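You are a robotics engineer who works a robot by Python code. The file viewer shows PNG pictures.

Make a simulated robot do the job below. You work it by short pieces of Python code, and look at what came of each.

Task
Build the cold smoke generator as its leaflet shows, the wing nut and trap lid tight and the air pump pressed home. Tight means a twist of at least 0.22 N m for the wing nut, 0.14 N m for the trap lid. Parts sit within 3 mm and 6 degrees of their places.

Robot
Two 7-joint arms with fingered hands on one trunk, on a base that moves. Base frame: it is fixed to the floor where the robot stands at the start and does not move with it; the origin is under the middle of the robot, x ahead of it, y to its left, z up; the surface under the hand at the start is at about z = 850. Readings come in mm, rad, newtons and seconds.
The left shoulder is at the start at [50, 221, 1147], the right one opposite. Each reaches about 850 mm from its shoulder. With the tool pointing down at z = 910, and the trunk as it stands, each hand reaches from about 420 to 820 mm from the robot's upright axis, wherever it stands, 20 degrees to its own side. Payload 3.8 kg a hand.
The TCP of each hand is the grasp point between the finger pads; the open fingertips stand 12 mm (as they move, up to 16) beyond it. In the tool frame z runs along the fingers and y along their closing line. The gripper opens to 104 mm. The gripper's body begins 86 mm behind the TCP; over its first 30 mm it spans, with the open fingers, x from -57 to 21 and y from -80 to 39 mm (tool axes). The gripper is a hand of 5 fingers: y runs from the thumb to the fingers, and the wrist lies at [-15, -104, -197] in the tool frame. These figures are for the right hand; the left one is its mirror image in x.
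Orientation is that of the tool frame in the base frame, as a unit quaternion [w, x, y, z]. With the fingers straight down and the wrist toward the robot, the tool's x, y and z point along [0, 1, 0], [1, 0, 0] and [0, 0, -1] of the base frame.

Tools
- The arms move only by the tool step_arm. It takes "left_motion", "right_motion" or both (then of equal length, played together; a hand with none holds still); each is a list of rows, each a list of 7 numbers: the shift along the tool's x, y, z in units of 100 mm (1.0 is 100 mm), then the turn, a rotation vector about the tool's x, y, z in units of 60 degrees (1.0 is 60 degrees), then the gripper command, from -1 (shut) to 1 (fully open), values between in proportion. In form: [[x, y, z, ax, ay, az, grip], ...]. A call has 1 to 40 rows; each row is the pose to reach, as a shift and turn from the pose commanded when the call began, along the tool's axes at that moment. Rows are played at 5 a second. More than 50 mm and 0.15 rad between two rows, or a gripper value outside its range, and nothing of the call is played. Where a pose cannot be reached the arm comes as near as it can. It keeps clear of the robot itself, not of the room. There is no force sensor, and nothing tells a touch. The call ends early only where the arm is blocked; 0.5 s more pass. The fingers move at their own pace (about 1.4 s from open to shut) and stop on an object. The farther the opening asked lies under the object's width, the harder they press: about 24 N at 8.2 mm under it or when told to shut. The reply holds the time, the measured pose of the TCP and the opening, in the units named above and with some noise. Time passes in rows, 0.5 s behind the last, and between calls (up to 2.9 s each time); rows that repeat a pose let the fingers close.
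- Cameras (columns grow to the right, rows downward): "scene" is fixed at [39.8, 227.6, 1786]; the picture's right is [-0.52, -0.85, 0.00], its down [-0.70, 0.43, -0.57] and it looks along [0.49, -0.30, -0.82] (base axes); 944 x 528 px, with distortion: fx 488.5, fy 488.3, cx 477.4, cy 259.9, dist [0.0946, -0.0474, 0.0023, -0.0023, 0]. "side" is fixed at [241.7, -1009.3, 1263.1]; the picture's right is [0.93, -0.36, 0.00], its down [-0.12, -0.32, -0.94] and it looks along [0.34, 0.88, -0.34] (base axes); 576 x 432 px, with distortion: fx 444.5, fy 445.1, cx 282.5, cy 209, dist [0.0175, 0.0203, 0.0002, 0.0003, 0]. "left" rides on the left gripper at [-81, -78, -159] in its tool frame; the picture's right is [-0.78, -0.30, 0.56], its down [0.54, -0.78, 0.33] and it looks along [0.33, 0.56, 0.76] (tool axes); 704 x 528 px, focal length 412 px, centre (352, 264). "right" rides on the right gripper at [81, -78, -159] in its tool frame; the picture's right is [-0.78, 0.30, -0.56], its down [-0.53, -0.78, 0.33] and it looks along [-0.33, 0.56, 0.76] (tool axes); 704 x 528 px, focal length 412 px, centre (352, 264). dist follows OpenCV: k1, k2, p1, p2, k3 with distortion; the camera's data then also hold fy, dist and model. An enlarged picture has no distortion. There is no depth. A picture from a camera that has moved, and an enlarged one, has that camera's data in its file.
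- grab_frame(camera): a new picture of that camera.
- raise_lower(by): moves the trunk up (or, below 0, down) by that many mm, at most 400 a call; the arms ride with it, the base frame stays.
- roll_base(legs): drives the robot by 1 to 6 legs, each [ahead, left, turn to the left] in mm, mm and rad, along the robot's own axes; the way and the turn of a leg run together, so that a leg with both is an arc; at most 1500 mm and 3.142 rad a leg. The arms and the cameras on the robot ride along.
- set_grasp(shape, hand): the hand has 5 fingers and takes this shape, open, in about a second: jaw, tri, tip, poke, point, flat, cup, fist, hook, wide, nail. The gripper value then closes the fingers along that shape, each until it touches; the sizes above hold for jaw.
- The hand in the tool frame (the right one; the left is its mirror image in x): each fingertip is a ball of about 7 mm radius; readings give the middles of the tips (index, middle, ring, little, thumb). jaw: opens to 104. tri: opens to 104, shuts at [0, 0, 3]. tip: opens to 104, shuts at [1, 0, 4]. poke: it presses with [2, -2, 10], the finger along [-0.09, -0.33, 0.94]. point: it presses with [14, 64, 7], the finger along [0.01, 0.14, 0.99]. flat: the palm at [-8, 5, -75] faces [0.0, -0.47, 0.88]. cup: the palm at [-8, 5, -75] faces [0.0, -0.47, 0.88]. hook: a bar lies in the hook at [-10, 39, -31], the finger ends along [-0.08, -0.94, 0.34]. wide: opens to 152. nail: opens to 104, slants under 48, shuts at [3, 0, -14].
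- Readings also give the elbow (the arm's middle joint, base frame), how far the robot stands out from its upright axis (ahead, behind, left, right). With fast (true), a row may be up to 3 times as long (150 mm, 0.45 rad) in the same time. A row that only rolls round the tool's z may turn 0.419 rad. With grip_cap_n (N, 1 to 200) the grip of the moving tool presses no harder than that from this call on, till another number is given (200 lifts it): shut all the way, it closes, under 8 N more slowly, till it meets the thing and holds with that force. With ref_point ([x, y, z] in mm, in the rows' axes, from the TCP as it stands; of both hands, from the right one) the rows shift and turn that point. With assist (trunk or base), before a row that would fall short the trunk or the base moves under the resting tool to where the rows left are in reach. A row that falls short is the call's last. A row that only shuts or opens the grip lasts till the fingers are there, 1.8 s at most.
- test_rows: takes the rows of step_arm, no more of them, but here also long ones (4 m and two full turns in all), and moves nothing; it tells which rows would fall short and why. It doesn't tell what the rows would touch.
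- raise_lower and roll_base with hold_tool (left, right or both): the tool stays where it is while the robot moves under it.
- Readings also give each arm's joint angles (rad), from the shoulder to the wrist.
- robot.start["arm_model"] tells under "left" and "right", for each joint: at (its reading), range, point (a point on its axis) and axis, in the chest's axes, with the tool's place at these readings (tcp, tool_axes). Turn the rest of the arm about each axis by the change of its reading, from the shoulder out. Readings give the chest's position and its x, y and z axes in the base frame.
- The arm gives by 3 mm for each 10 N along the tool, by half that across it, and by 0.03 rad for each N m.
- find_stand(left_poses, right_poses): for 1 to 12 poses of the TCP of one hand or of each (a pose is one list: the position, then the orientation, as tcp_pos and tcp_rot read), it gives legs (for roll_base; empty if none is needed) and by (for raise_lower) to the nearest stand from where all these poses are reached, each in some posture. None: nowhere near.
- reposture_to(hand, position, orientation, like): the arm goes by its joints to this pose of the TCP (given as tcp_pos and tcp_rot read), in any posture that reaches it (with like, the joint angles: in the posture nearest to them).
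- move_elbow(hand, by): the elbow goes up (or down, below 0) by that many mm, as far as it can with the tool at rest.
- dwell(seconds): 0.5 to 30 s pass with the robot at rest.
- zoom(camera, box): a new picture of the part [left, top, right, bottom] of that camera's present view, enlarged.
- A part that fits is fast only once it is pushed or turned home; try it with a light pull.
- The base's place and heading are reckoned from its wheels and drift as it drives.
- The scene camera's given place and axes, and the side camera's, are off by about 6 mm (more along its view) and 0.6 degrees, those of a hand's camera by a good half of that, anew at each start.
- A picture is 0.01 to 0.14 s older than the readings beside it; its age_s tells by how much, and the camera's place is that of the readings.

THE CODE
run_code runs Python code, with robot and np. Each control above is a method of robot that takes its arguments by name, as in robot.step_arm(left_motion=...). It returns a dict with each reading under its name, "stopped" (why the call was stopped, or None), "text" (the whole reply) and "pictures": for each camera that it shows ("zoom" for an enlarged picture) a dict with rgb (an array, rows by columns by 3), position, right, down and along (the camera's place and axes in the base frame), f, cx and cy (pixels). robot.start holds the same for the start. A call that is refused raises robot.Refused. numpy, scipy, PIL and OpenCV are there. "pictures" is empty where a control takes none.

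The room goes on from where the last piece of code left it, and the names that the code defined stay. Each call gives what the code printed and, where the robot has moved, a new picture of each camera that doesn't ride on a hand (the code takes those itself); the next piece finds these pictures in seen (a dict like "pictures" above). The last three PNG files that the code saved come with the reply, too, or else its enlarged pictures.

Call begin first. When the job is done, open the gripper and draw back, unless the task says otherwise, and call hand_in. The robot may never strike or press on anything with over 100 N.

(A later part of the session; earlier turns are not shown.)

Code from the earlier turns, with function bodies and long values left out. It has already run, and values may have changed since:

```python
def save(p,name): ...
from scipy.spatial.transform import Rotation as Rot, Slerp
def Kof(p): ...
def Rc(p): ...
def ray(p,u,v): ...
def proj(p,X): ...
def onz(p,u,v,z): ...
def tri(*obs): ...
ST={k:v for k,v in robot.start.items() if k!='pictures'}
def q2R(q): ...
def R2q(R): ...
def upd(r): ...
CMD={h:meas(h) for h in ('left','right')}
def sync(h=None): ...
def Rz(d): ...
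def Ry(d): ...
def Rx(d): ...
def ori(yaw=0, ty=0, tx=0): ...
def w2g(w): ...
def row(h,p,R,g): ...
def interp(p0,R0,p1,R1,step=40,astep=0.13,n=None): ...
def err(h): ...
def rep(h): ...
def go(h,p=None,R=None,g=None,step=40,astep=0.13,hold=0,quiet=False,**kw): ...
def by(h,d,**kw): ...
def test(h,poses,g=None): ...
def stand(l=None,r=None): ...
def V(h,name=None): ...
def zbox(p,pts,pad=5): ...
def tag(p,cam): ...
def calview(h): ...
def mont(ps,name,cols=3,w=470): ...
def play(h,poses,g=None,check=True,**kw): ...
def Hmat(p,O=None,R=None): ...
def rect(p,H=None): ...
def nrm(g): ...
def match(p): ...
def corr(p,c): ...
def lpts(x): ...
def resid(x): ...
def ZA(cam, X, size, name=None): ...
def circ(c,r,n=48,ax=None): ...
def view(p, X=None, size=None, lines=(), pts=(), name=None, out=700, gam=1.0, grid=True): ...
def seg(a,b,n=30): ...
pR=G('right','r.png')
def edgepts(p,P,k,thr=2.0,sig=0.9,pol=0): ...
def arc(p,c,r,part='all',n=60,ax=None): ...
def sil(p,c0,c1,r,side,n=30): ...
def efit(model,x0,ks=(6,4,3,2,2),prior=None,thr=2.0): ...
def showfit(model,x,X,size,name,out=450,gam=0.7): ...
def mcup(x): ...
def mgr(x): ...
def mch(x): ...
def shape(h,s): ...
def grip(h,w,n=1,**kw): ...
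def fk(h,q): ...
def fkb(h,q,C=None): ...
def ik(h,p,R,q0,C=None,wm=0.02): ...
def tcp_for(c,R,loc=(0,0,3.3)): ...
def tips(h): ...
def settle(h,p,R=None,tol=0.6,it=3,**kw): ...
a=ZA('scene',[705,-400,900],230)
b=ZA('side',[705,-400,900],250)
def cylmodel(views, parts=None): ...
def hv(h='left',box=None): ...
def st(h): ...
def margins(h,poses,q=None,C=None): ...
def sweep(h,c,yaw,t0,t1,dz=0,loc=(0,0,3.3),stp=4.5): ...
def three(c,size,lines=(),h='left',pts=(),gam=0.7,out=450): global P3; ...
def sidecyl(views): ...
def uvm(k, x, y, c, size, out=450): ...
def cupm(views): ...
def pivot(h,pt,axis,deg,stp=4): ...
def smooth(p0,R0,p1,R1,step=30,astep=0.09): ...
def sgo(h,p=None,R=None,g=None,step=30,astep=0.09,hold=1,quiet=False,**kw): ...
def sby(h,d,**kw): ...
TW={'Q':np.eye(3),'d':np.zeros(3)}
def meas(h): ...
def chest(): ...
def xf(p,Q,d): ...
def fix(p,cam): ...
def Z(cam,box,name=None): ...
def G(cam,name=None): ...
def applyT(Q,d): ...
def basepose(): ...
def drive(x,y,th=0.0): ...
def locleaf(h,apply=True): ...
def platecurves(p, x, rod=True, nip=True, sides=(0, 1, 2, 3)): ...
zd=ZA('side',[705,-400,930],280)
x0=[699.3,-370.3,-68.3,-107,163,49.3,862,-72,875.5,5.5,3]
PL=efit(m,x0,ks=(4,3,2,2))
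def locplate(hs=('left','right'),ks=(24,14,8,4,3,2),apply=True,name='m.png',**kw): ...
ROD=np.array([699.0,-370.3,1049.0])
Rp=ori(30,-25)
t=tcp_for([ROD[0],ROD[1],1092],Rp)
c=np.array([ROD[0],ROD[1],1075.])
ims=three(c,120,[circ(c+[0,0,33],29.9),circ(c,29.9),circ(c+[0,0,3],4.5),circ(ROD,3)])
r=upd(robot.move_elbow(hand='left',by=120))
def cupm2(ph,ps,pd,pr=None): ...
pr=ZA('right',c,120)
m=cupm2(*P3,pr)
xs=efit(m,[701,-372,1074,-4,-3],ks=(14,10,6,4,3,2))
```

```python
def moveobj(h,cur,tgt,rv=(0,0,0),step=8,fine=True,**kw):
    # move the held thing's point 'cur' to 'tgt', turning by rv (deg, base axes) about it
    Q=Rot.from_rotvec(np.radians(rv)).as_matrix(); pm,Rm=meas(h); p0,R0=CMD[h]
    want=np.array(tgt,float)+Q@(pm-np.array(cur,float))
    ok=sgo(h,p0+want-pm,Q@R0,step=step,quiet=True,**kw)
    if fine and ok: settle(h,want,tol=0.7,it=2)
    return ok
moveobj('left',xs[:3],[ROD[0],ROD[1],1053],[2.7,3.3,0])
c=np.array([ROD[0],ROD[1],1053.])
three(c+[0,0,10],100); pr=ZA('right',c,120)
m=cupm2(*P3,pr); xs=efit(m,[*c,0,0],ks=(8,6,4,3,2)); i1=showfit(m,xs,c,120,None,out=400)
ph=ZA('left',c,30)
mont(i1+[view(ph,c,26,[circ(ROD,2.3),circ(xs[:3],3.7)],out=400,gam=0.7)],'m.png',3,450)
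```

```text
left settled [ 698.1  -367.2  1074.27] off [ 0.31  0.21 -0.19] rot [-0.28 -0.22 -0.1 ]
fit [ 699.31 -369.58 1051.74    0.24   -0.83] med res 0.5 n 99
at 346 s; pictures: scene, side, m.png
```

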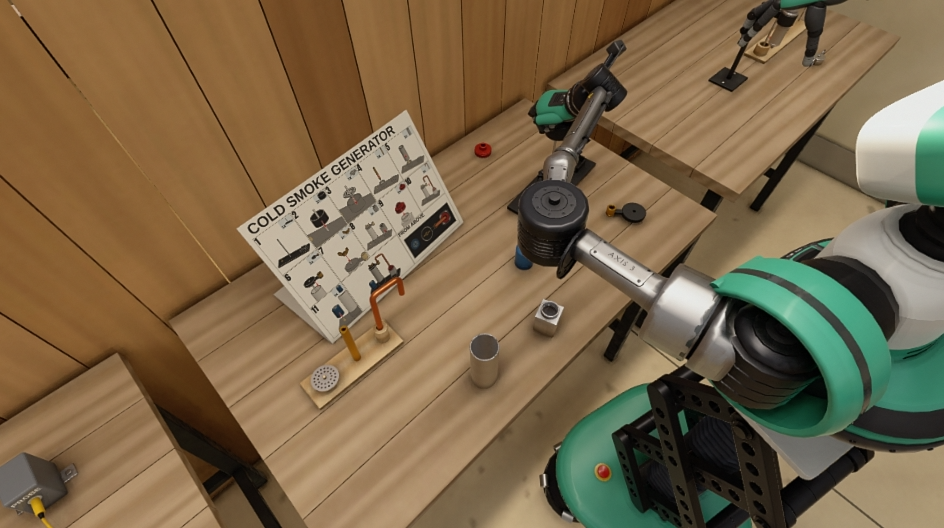

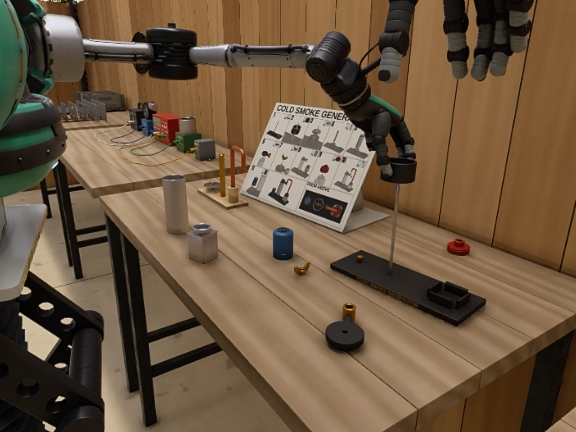

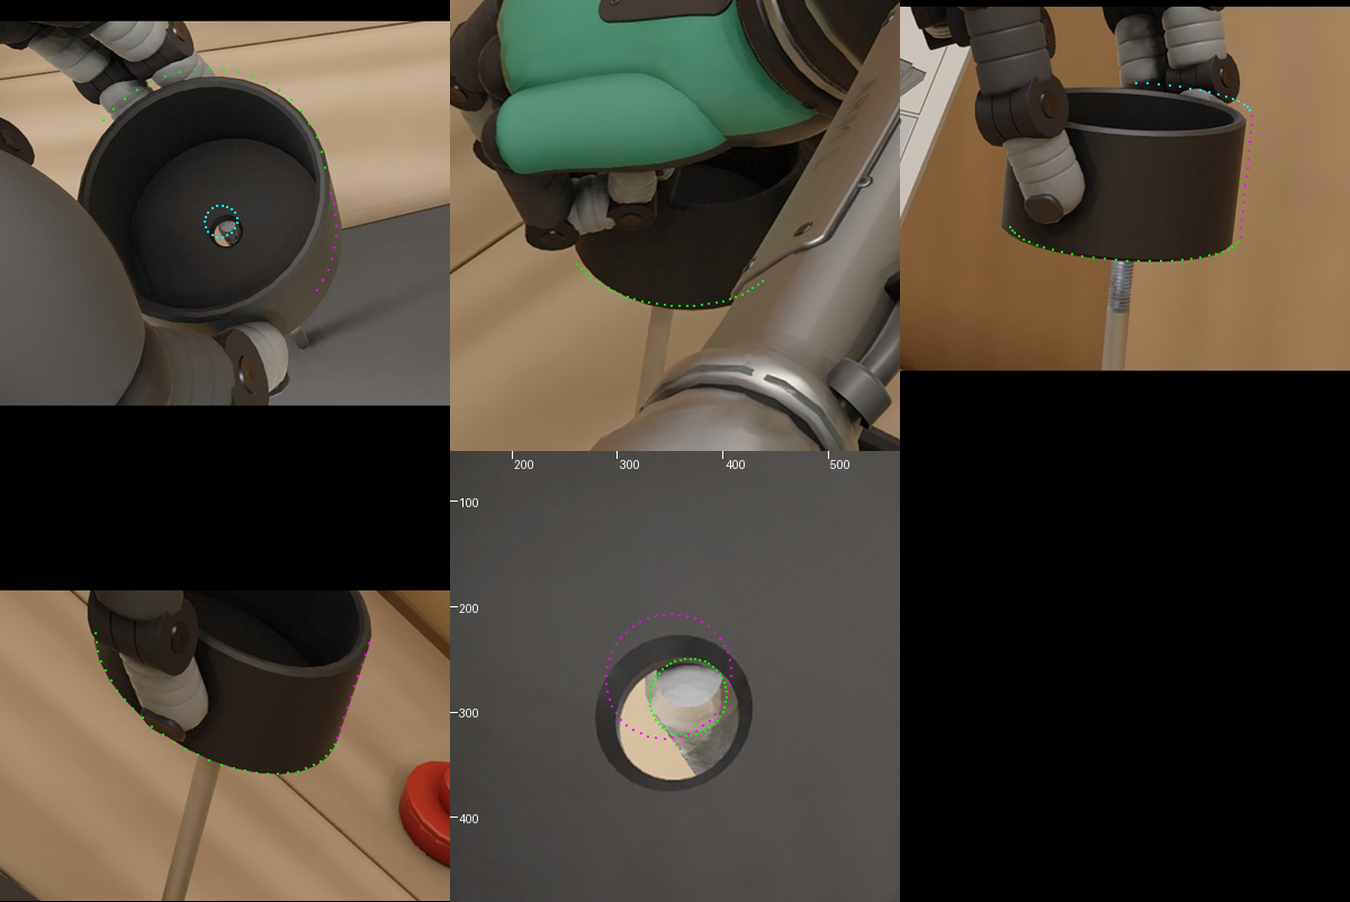

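```python
print(onz(ph,357,307,1052),onz(ph,369,270,1049)); st('left')
xs=efit(m,[*onz(ph,357,307,1052),0,0],ks=(8,6,4,3,2)); showfit(m,xs,c+[0,0,10],100,'m.png',out=400)
save(hv(),'l.png')
```

```text
[ 696.78 -370.68 1052.  ] [ 699.97 -370.24 1049.  ]
left t 341.6 w 53.9 [ -8.6  34.3   5.1   7.   33.2   4.    0.2 -36.3   3.2] ring z -60.8
fit [ 697.21 -371.23 1051.4    -1.2     0.67] med res 0.42 n 120
at 348 s; pictures: m.png, l.png
```

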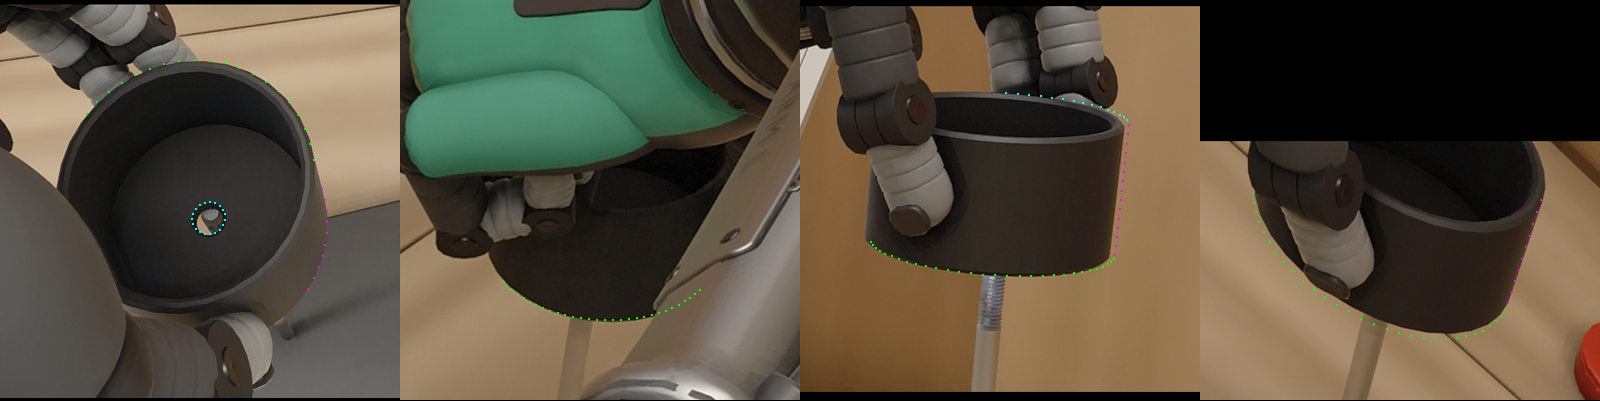

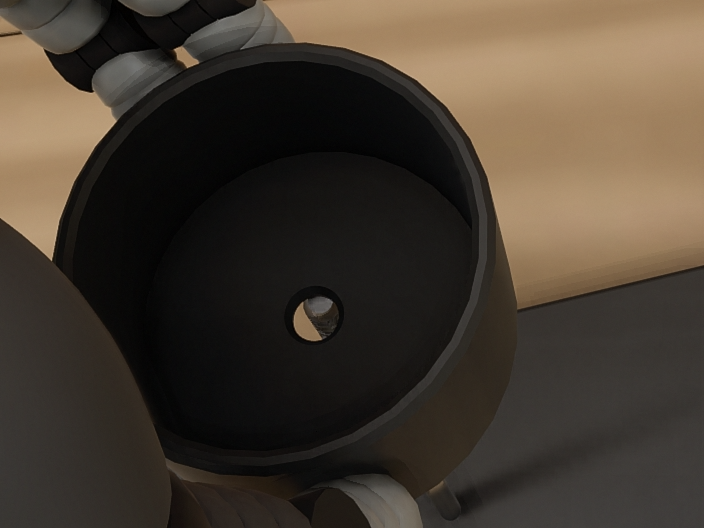

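```python
def fresh(t=0.5): upd(robot.dwell(seconds=t))
fresh(); rep('left')
by('left',[3.2,0.5,0],hold=2); fresh(); rep('left')
ph=ZA('left',c,30); pd=ZA('side',c,100)
mont([view(ph,c,26,[circ(ROD,2.3)],out=500,gam=0.7),view(pd,c,80,[circ(c-[0,0,1.5],29.9),circ(ROD,3)],out=500,gam=0.7)],'m.png',2,500)
```

```text
left pos [ 697.6  -367.   1074.47] err [ 0.61 -0.6   1.21] [-0.28 -0.22 -0.1 ] w 53.9 t 350.9
left pos [ 699.8  -367.39 1074.07] err [-0.39 -1.49  0.81] [-0.28 -0.22 -0.1 ] w 53.9 t 352.1
left pos [ 699.7  -367.19 1074.17] err [-0.49 -1.29  0.91] [-0.28 -0.22 -0.1 ] w 53.9 t 352.9
at 354 s; pictures: scene, side, m.png
```

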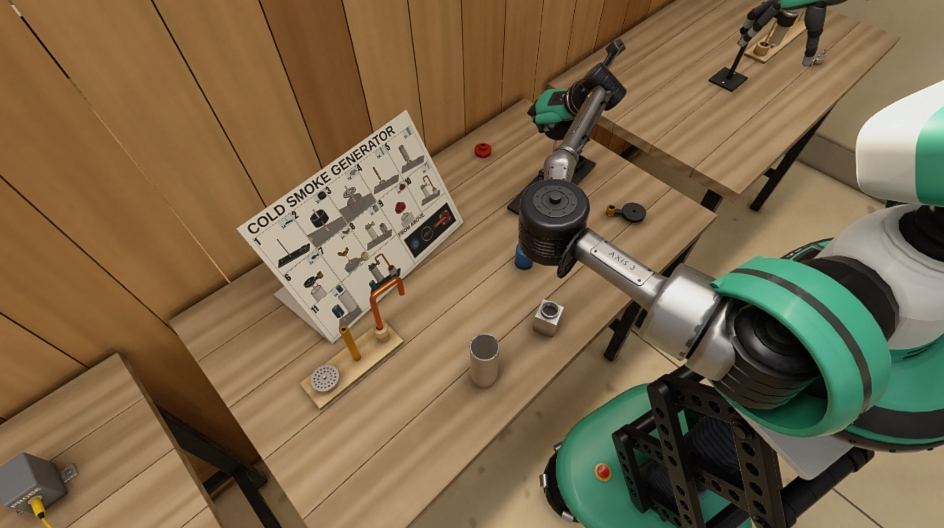

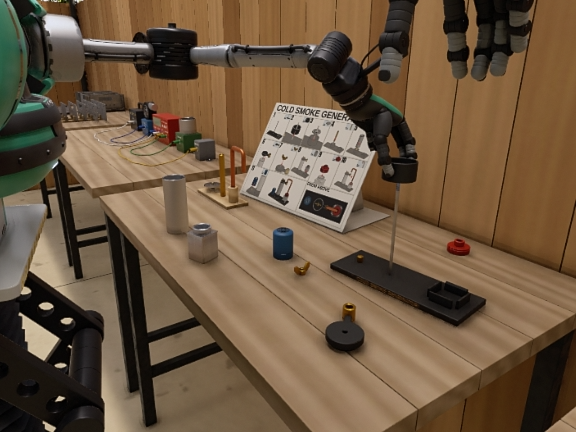

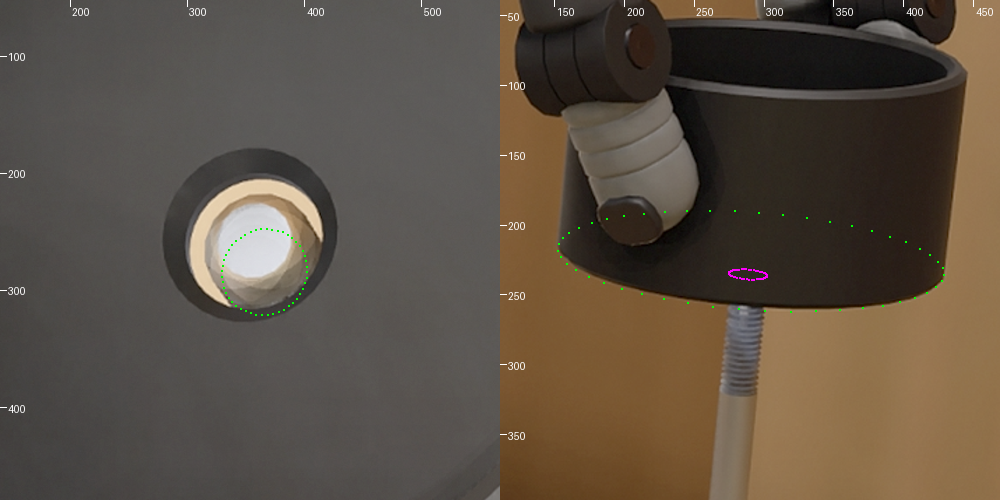

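```python
by('left',[0.9,0.6,0],hold=1,quiet=True)
by('left',[0,0,-14],step=2.5,hold=1); st('left')
c=np.array([*ROD[:2],1040.])
mont([view(ZA('left',c,90),c,90,out=500,gam=0.7),view(ZA('side',c,100),c,90,[circ(c-[0,0,2.5],29.9)],out=500,gam=0.7)],'m.png',2,500)
```

```text
left pos [ 701.2  -368.18 1059.27] err [ 0.11 -2.88  0.01] [-0.14 -0.16  0.  ] w 53.9 t 358.9
left t 358.9 w 53.9 [ -8.6  34.3   5.1   7.   33.2   4.    0.2 -36.3   3.2] ring z -60.8
at 360 s; pictures: scene, side, m.png
```

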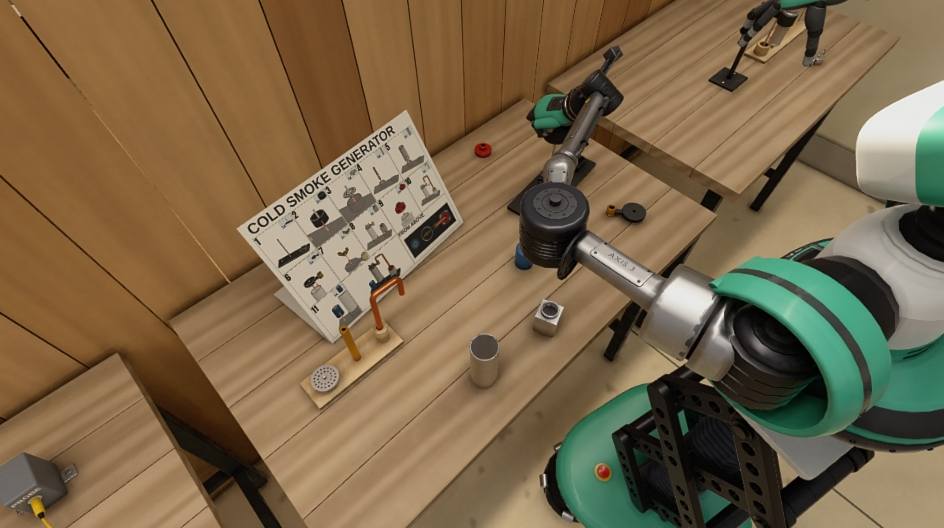

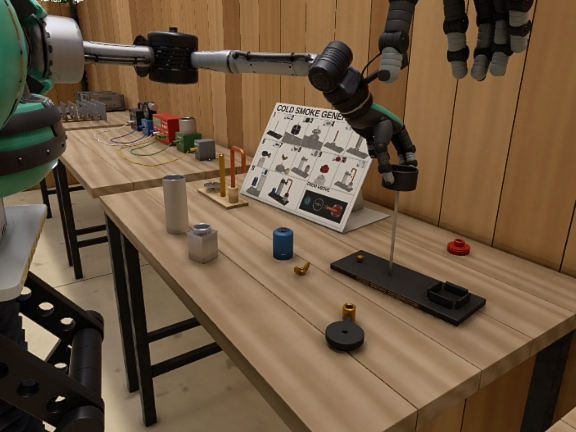

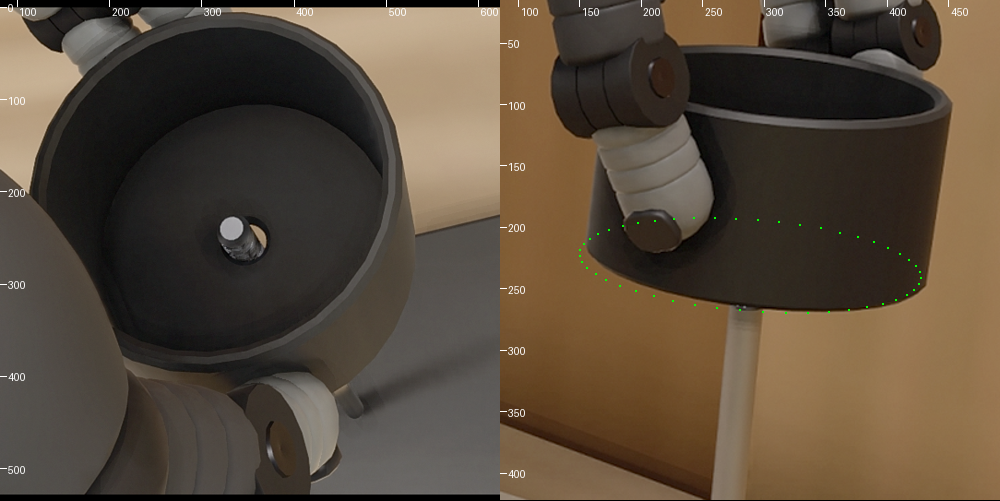

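```python
print('up in tool',meas('left')[1].T@[0,0,1])
by('left',[-0.5,0.9,0],quiet=True)
ims=[]
for i in range(2):
    sby('left',[0,0,-45],step=10); st('left'); print(ST['left_elbow'])
    c=meas('left')[0]
    ims+=[view(ZA('left',c+[0,0,10],130),c+[0,0,10],130,out=450,gam=0.7,grid=False),view(ZA('side',c+[0,0,40],160),c+[0,0,40],160,out=450,gam=0.7,grid=False),view(ZA('right',c+[0,0,40],160),c+[0,0,40],160,out=450,gam=0.7,grid=False)]
mont(ims,'m.png',3,450)
```

```text
up in tool [-0.36 -0.03 -0.93]
left pos [ 701.29 -365.08 1015.47] err [ 0.7  -0.68  1.21] [-0.24 -0.11 -0.01] w 53.9 t 365.5
left t 365.5 w 53.9 [ -8.6  34.3   5.1   7.   33.2   4.    0.1 -36.9   2. ] ring z -60.8
[359.6, -90.3, 1233.8]
left pos [ 700.79 -365.68  970.17] err [ 0.2  -1.28  0.91] [-0.24 -0.11 -0.01] w 54.2 t 370.4
left t 370.4 w 54.2 [ -8.6  34.3   5.1   7.   33.2   4.   -0.1 -36.3   3. ] ring z -60.8
[358.0, -98.2, 1214.2]
at 372 s; pictures: scene, side, m.png
```

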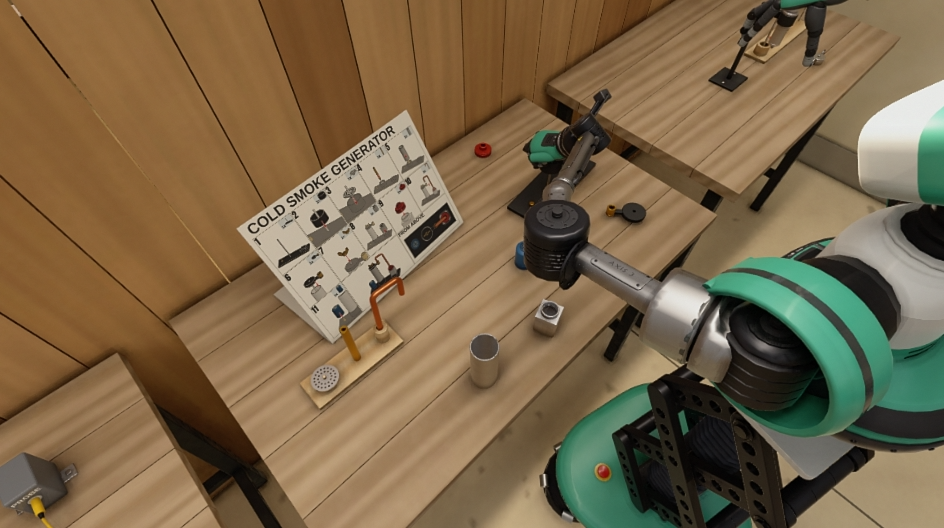

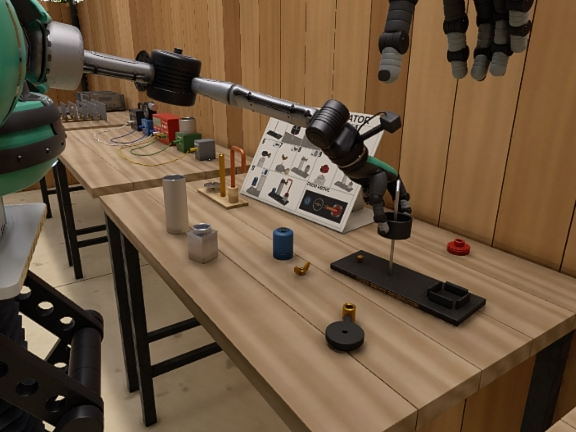

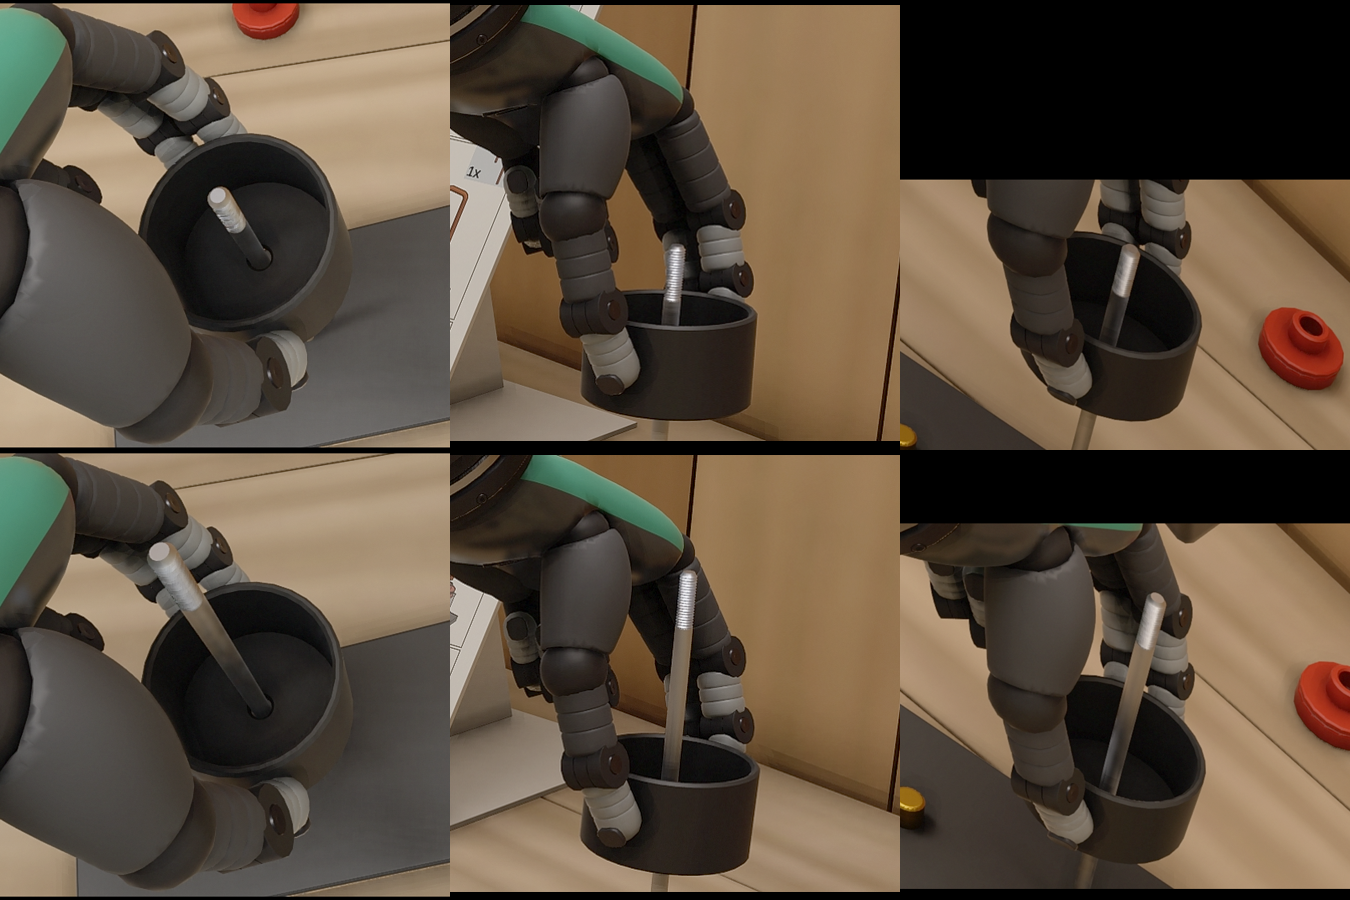

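```python
sby('left',[0,0,-40],step=10); sby('left',[0,0,-39],step=8); st('left')
c=np.array([*ROD[:2],880.])
ims=[view(ZA('side',c,100),c,100,[circ([*ROD[:2],862.6],29.9)],out=450,gam=0.7)]
dz=meas('left')[0][2]-21.8-862.6; print(dz)
by('left',[0,0,-dz],step=2,hold=1)
ims+=[view(ZA('side',c,100),c,100,[circ([*ROD[:2],862.6],29.9)],out=450,gam=0.7),view(G('left'),out=450,gam=0.7)]
mont(ims,'m.png',3,450)
```

```text
left pos [ 700.8  -366.58  930.27] err [ 0.2  -2.18  1.01] [-0.22 -0.12 -0.11] w 53.9 t 376.7
left pos [ 699.7  -366.69  890.07] err [-0.89 -2.29 -0.19] [-0.24 -0.11 -0.01] w 54.3 t 379.1
left t 379.1 w 54.3 [ -8.6  34.3   5.1   8.8  32.9   4.5  -0.1 -36.3   3. ] ring z -60.8
5.669963199273184
left pos [ 699.8  -366.59  887.17] err [-0.8  -2.19  2.58] [-0.26 -0.36  0.03] w 54.4 t 381.0
at 382 s; pictures: scene, side, m.png
```

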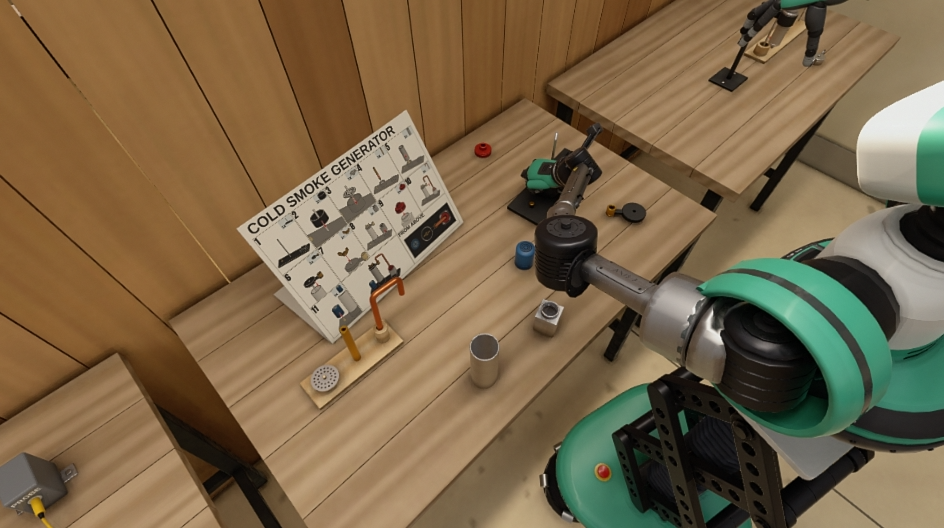

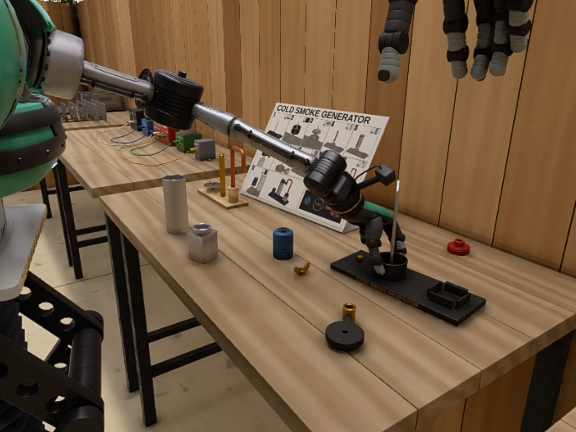

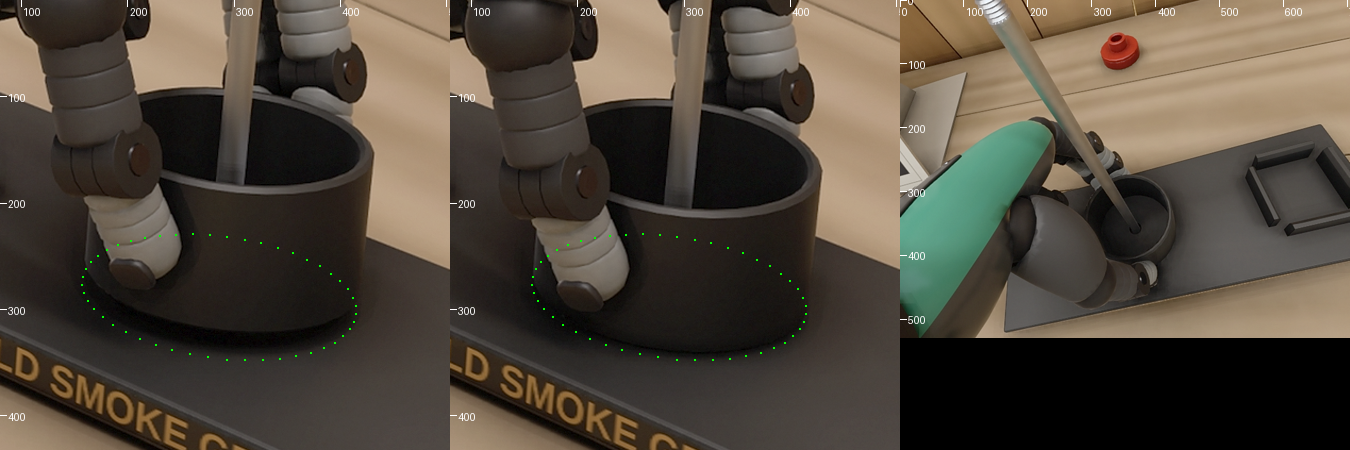

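```python
grip('left',60,n=2); grip('left',78,n=1)
R=CMD['left'][1]
sby('left',-R[:,2]*70,step=20,quiet=True)
sby('left',np.array([-60,60,150]),step=35)
c=np.array([*ROD[:2],880.])
ims=three(c,110,[circ([*ROD[:2],862.6],29.9),circ([*ROD[:2],895.6],29.9)])
m=cylmodel([P3[2],ZA('right',c,110)]); print(efit(m,[*ROD[:2],895.6,29.9,33],ks=(4,3,2),prior=[9,9,9,.003,.003]))
mont(ims,'m.png',3,450)
```

```text
left w 60.8 [[-9.1, 35.9, 4.5], [8.7, 36.7, 4.2], [24.9, -4.3, -58.1], [37.3, -6.8, -64.1], [-0.1, -38.2, 3.4]]
left w 80.3 [[-8.7, 45.8, 4.3], [8.6, 46.1, 4.3], [25.7, -6.4, -56.1], [36.0, -8.0, -61.7], [0.6, -46.9, 2.9]]
left pos [ 629.78 -282.94 1100.07] err [ 0.27 -1.12  0.16] [-0.02  0.05  0.04] w 80.8 t 390.7
fit [ 698.55 -370.82  896.8    29.9    33.  ] med res 0.41 n 210
[ 698.55 -370.82  896.8    29.9    33.  ]
at 393 s; pictures: scene, side, m.png
```

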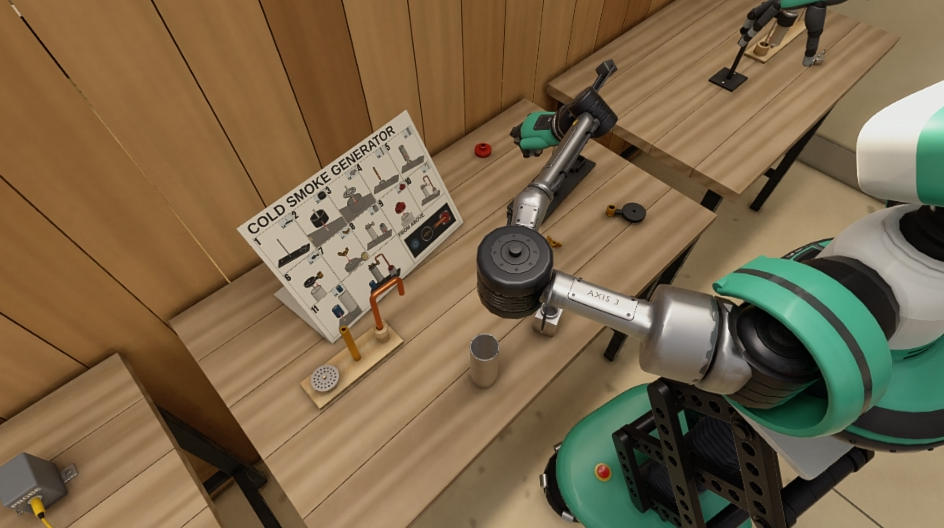

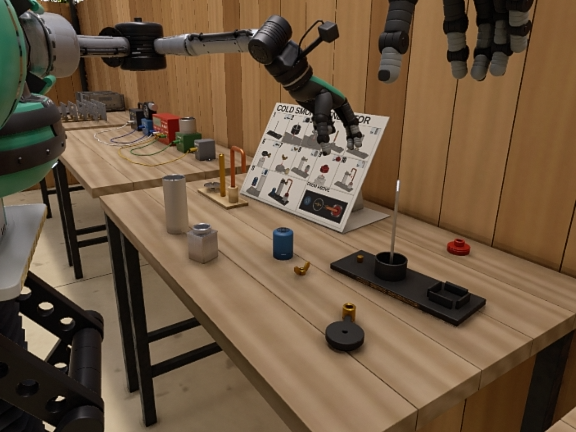

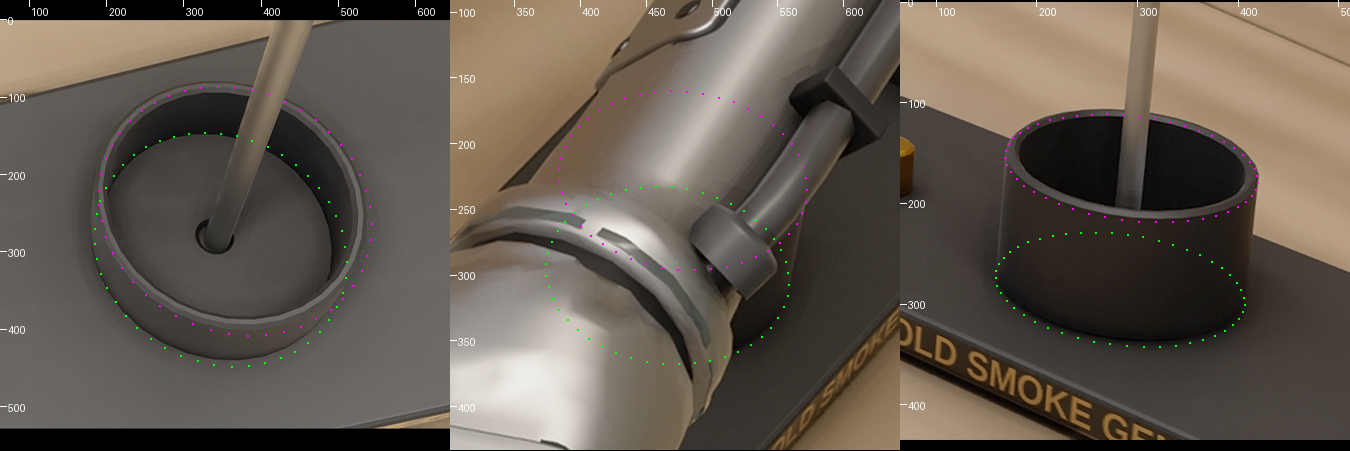

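```python
GRT=np.array([502.8,295.8,876.9])
for yaw in (30,45,60,75):
    R=ori(yaw,-25); print(yaw,margins('left',[([*GRT[:2],z],R) for z in (1100,1000,880)]),margins('left',[([519,227,z],ori(yaw,-45)) for z in (1120,960)]))
shape('left','tip')
Rg=ori(55,-25)
sgo('left',[520,-100,1150],ori(40,-25),step=45,g=w2g(74))
sgo('left',[490,200,1130],Rg,step=45)
sgo('left',tcp_for(GRT+[-10,10,170],Rg),step=40); print(ST['left_elbow'])
z=locleaf('left',apply=False)
view(G('left'),lines=[circ(GRT+[0,0,1.5],26),circ([518.8,227.1,984],7)],name='l.png',out=900,gam=0.8)
```

```text
30 [(0, 0.82), (0, 0.81), (0, 0.55)] [(0, 0.45), (0, 0.34)]
45 [(0, 0.88), (0, 0.85), (0, 0.82)] [(0, 0.76), (0, 0.0)]
60 [(0, 0.83), (0, 0.87), (0, 1.11)] [(0, 0.68), (0, 0.71)]
75 [(0, 0.83), (0, 0.88), (0, 1.14)] [(0, 0.69), (0, 0.32)]
left pos [ 519.47 -101.28 1150.17] err [-0.53 -1.28  0.17] [ 0.2   0.25 -0.39] w 76.5 t 398.8
left pos [ 490.47  199.78 1129.57] err [ 0.47 -0.22 -0.43] [-0.41  0.15 -0.34] w 76.5 t 401.9
left pos [ 491.54  305.48 1050.57] err [-0.12 -1.12  0.68] [ 0.02 -0.1   0.1 ] w 76.5 t 404.0
[65.7, 126.1, 1262.4]
loc left 18 [-0.47 -0.22 -0.31 -0.28] rms 0.25
at 406 s; pictures: scene, side, l.png
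```

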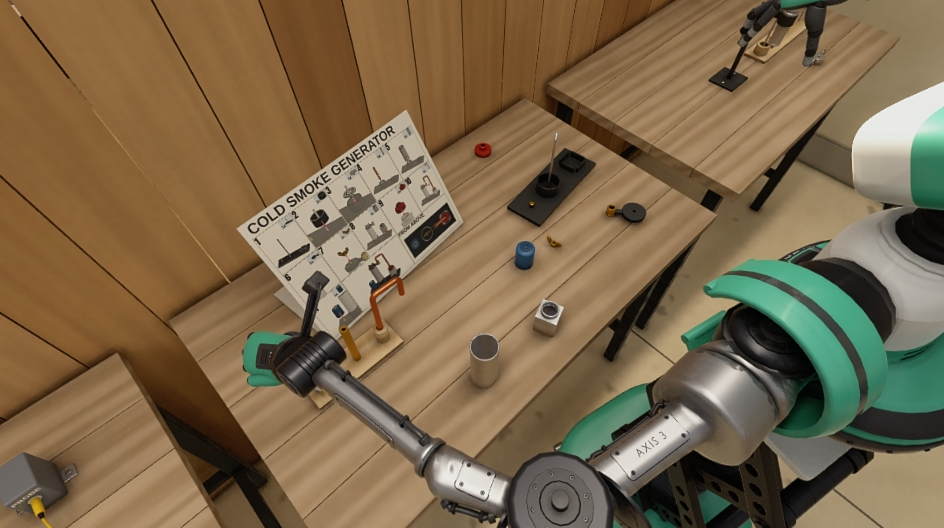

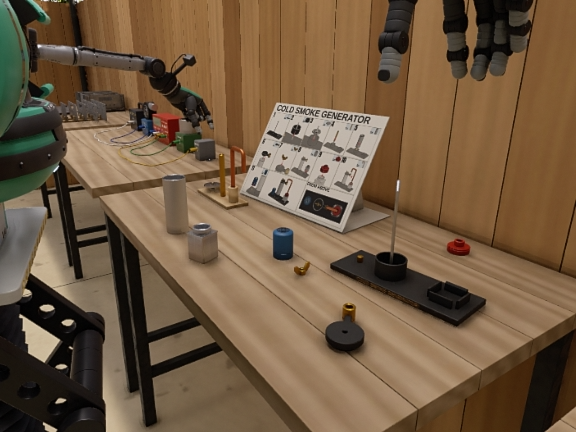

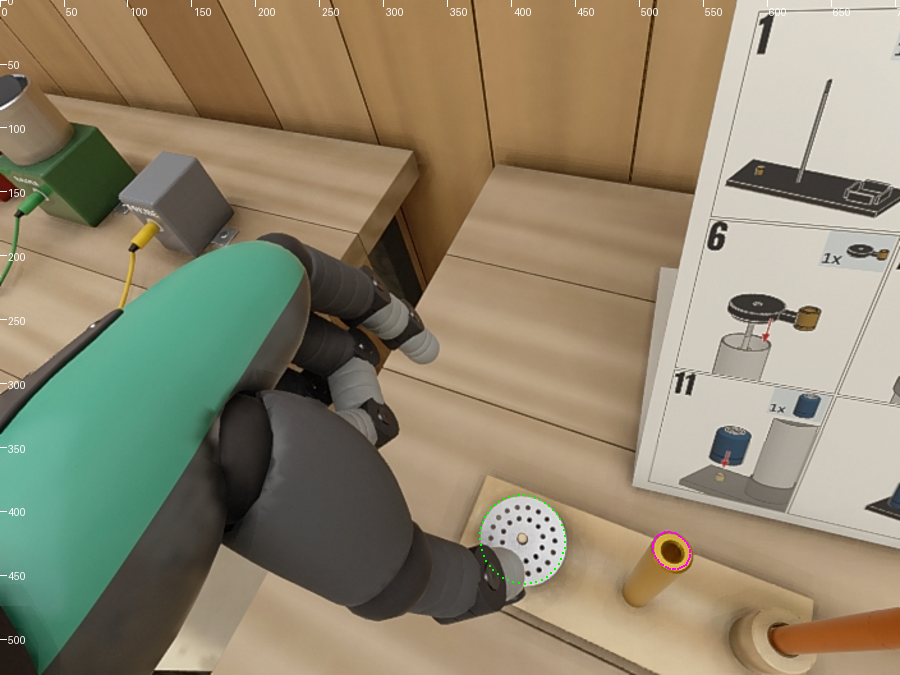

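```python
sgo('left',tcp_for(GRT+[0,0,28],Rg),step=25); fresh(); print(ST['left_elbow'],ST['left_fingertips'])
def grm(views,tilt=False):
    def m(x):
        A=Rot.from_rotvec(np.radians([x[3],x[4],0])).as_matrix() if len(x)>3 else np.eye(3); c=np.array(x[:3]); n=A[:,2]*1.45;o=[]
        for p in views: o+=[(p,arc(p,c+n,26,'back',ax=A,n=40)),(p,arc(p,c-n,26,'front',ax=A,n=40))]
        return o
    return m
ph=ZA('left',GRT,90); pd=ZA('side',GRT,90)
m=grm([ph]); x1=efit(m,GRT,ks=(10,6,3,2),prior=[9,9,.003])
m=grm([ph,pd]); x2=efit(m,x1,ks=(4,3,2))
mont(showfit(m,x2,GRT,90,None)+[view(pd,GRT+[0,0,20],90,pts=list(tips('left')[[0,4]]),out=450,gam=.7)],'m.png',3,450)
```

```text
left pos [501.7  294.33 906.97] err [ 0.04 -2.27 -0.92] [ 0.02 -0.1   0.1 ] w 76.5 t 410.3
[113.6, 124.9, 1241.8] [[0.3, 44.3, 4.6], [8.9, -3.7, -46.6], [25.9, -6.9, -55.2], [36.0, -8.0, -61.7], [-0.3, -44.5, 3.5]]
fit [502.4  295.72 876.9 ] med res 0.29 n 78
fit [502.41 295.62 877.12] med res 0.47 n 143
at 412 s; pictures: scene, side, m.png
```

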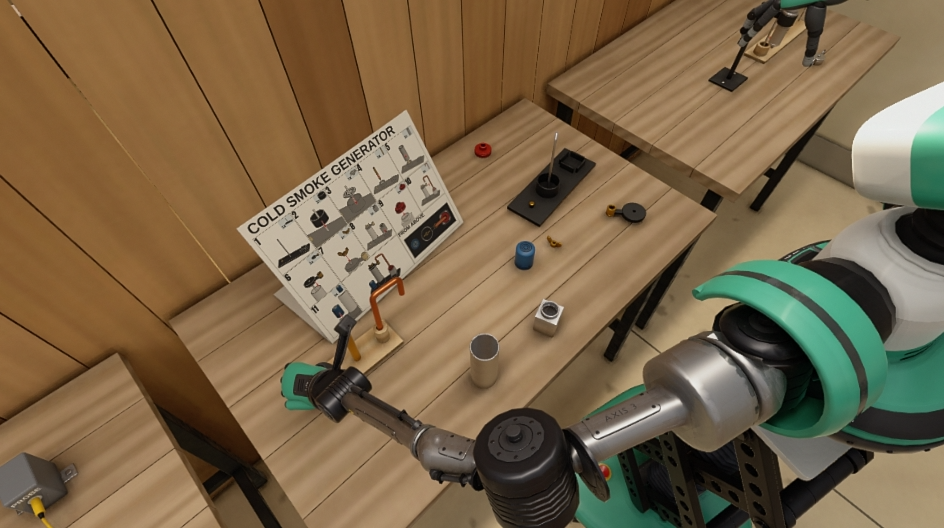

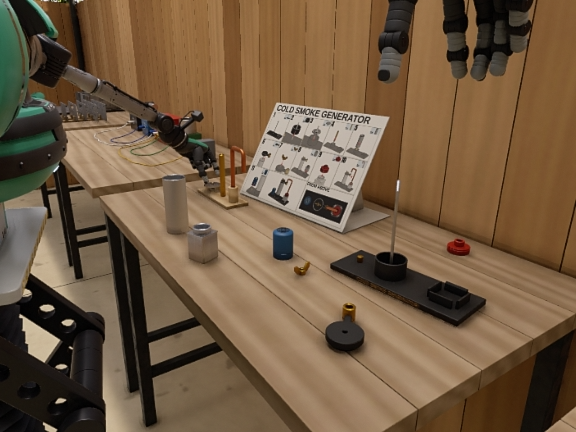

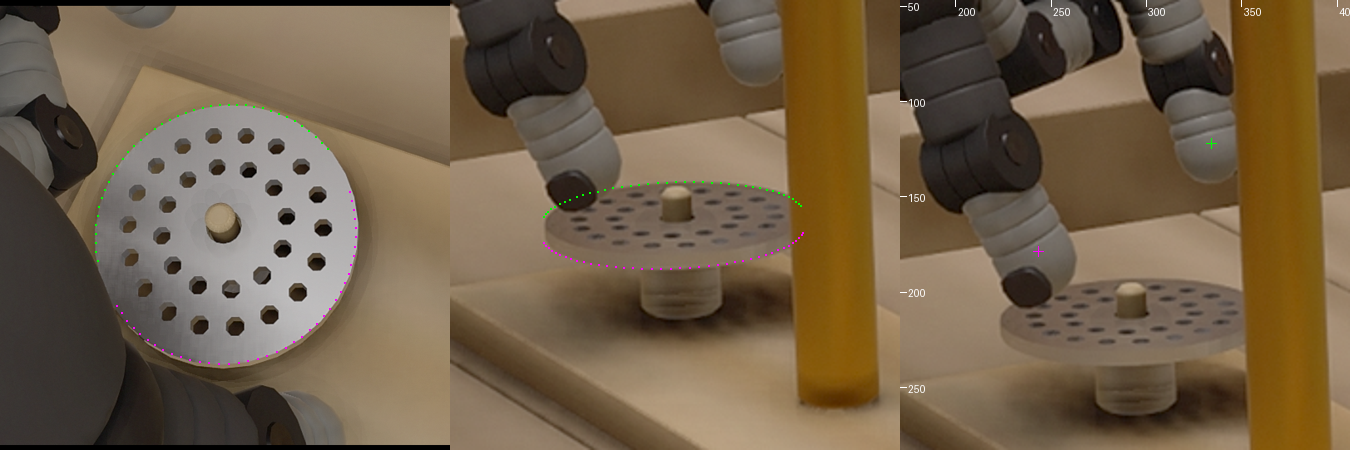

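```python
applyT(np.eye(3),np.array([0,0,-TW['d'][2]])); print(TW['d'])
GRT=np.array([502.4,295.7,877.0])
t=tcp_for(GRT+[0,0,0.3],Rg,(0,0,3.6)); go('left',CMD['left'][0]+t-meas('left')[0],step=6,hold=1); settle('left',t,tol=0.5)
grip('left',57,n=2)
ims=[view(q,GRT,90,pts=list(tips('left')[[0,4]]),out=450,gam=.7) for q in(ZA('left',GRT,90),ZA('side',GRT,90))]
grip('left',47.5,n=3); print(tips('left')[[0,4]])
ims+=[view(q,GRT,90,pts=list(tips('left')[[0,4]]),out=450,gam=.7) for q in(ZA('left',GRT,90),ZA('side',GRT,90))]
mont(ims,'m.png',2,550)
```

```text
[-1.03 -2.98  0.  ]
left pos [499.79 296.02 880.2 ] err [-1.33 -2.52 -0.98] [ 0.02 -0.1   0.1 ] w 76.5 t 416.0
left settled [499.19 296.42 880.  ] off [-1.97 -0.15 -0.56] rot [0.06 0.03 0.13]
left w 55.8 [[0.1, 34.9, 3.5], [8.9, -3.7, -46.6], [25.9, -6.9, -55.2], [36.4, -7.8, -61.2], [-0.8, -36.1, 2.6]]
left w 45.1 [[-0.2, 31.6, 5.2], [9.0, -3.5, -51.9], [24.8, -5.8, -59.8], [35.4, -6.8, -65.5], [-0.2, -32.0, 3.1]]
[[519.31 321.07 875.65]
 [482.21 269.41 877.6 ]]
at 425 s; pictures: scene, side, m.png
```

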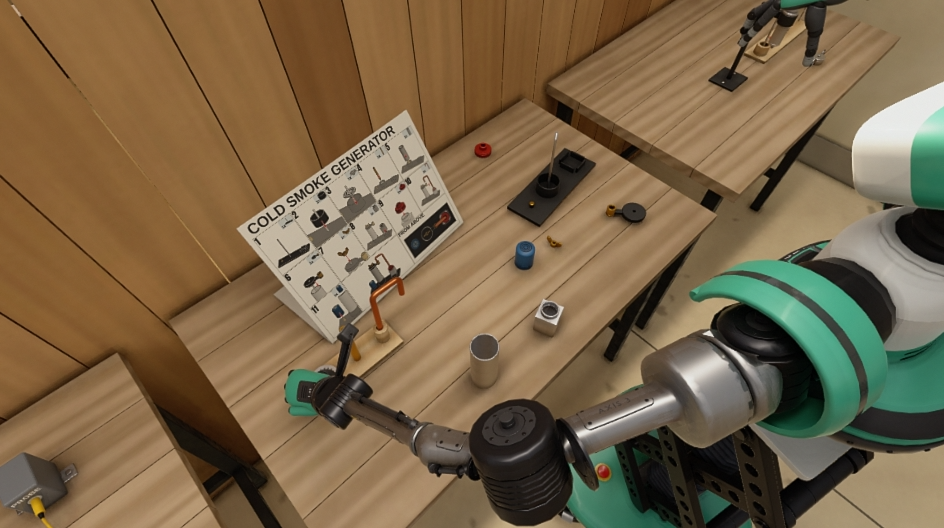

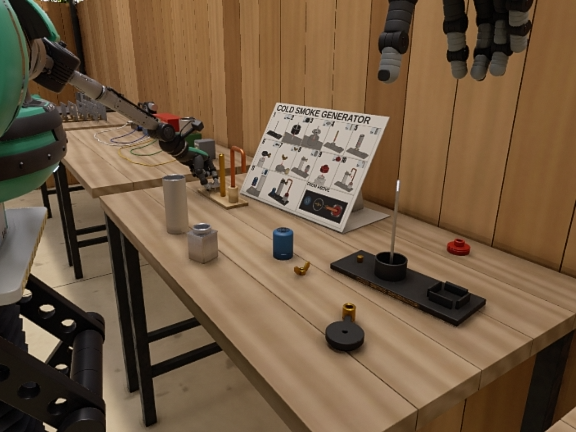

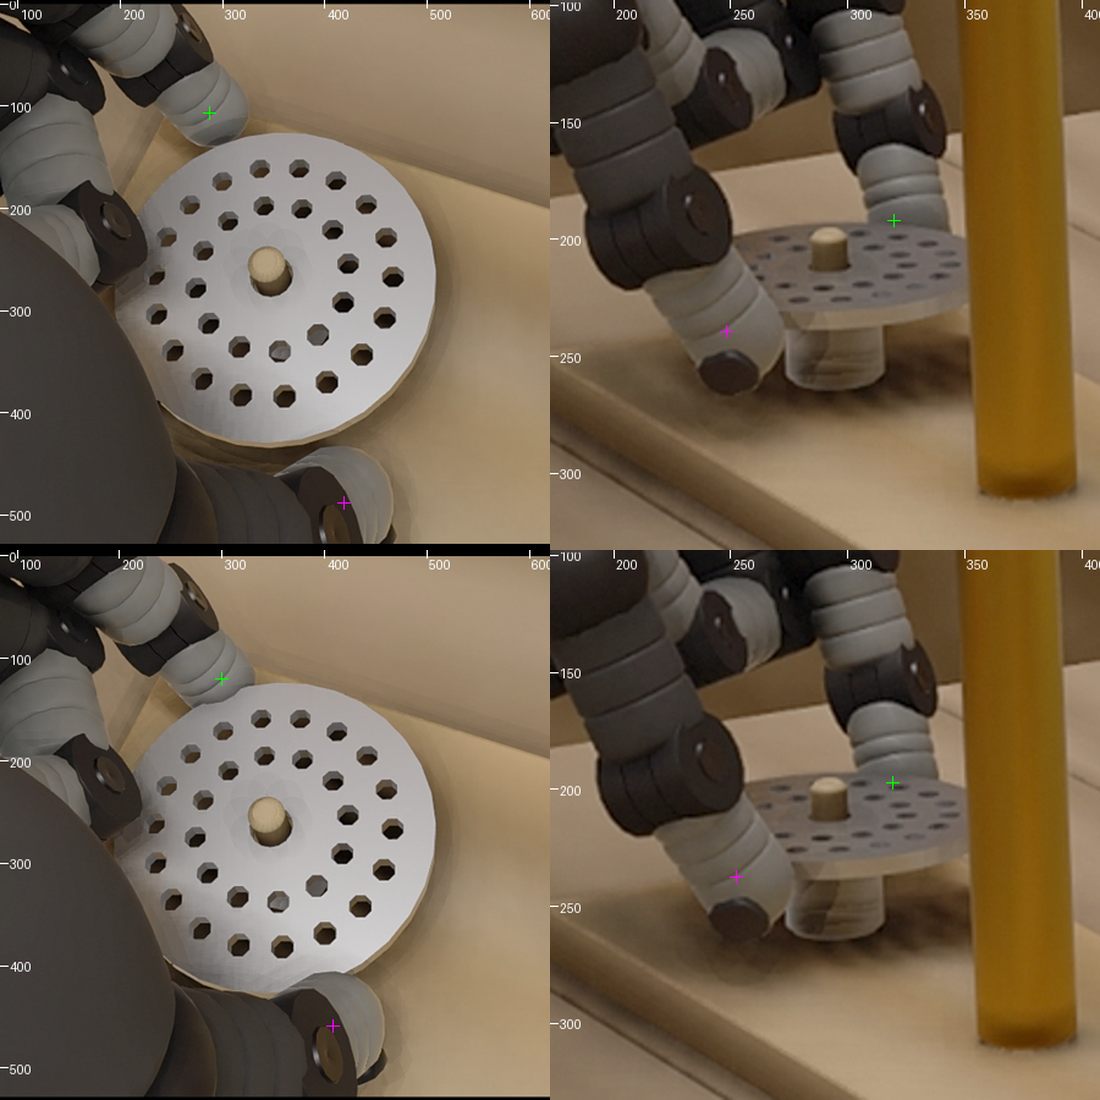

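```python
ims=[hv()]
by('left',[0,0,10],step=2.5,hold=1); st('left'); ims.append(hv())
by('left',[0,0,18],step=3,hold=1); st('left'); ims.append(hv())
fresh(8); st('left'); ims.append(hv())
c=GRT+[0,0,28]
ims.append(view(ZA('side',c,90),c,90,out=450,gam=.7))
mont(ims,'m.png',3,470)
```

```text
left pos [502.29 296.14 890.3 ] err [ 1.33 -2.03 -0.47] [-0.   -0.07  0.24] w 44.6 t 429.1
left t 429.1 w 44.6 [  0.2  29.9   4.7   8.9  -3.7 -47.5  -0.2 -32.    3.1] ring z -56.3
left pos [501.89 296.53 909.3 ] err [ 0.92 -1.63  0.53] [-0.05  0.06  0.11] w 45.9 t 431.4
left t 431.4 w 45.9 [  0.8  30.7   4.8   9.9  -4.1 -47.2  -0.2 -32.    3.1] ring z -56.3
left t 440.0 w 45.9 [  0.8  30.7   4.8   9.9  -4.1 -47.2  -0.2 -32.    3.1] ring z -56.3
at 441 s; pictures: scene, side, m.png
```

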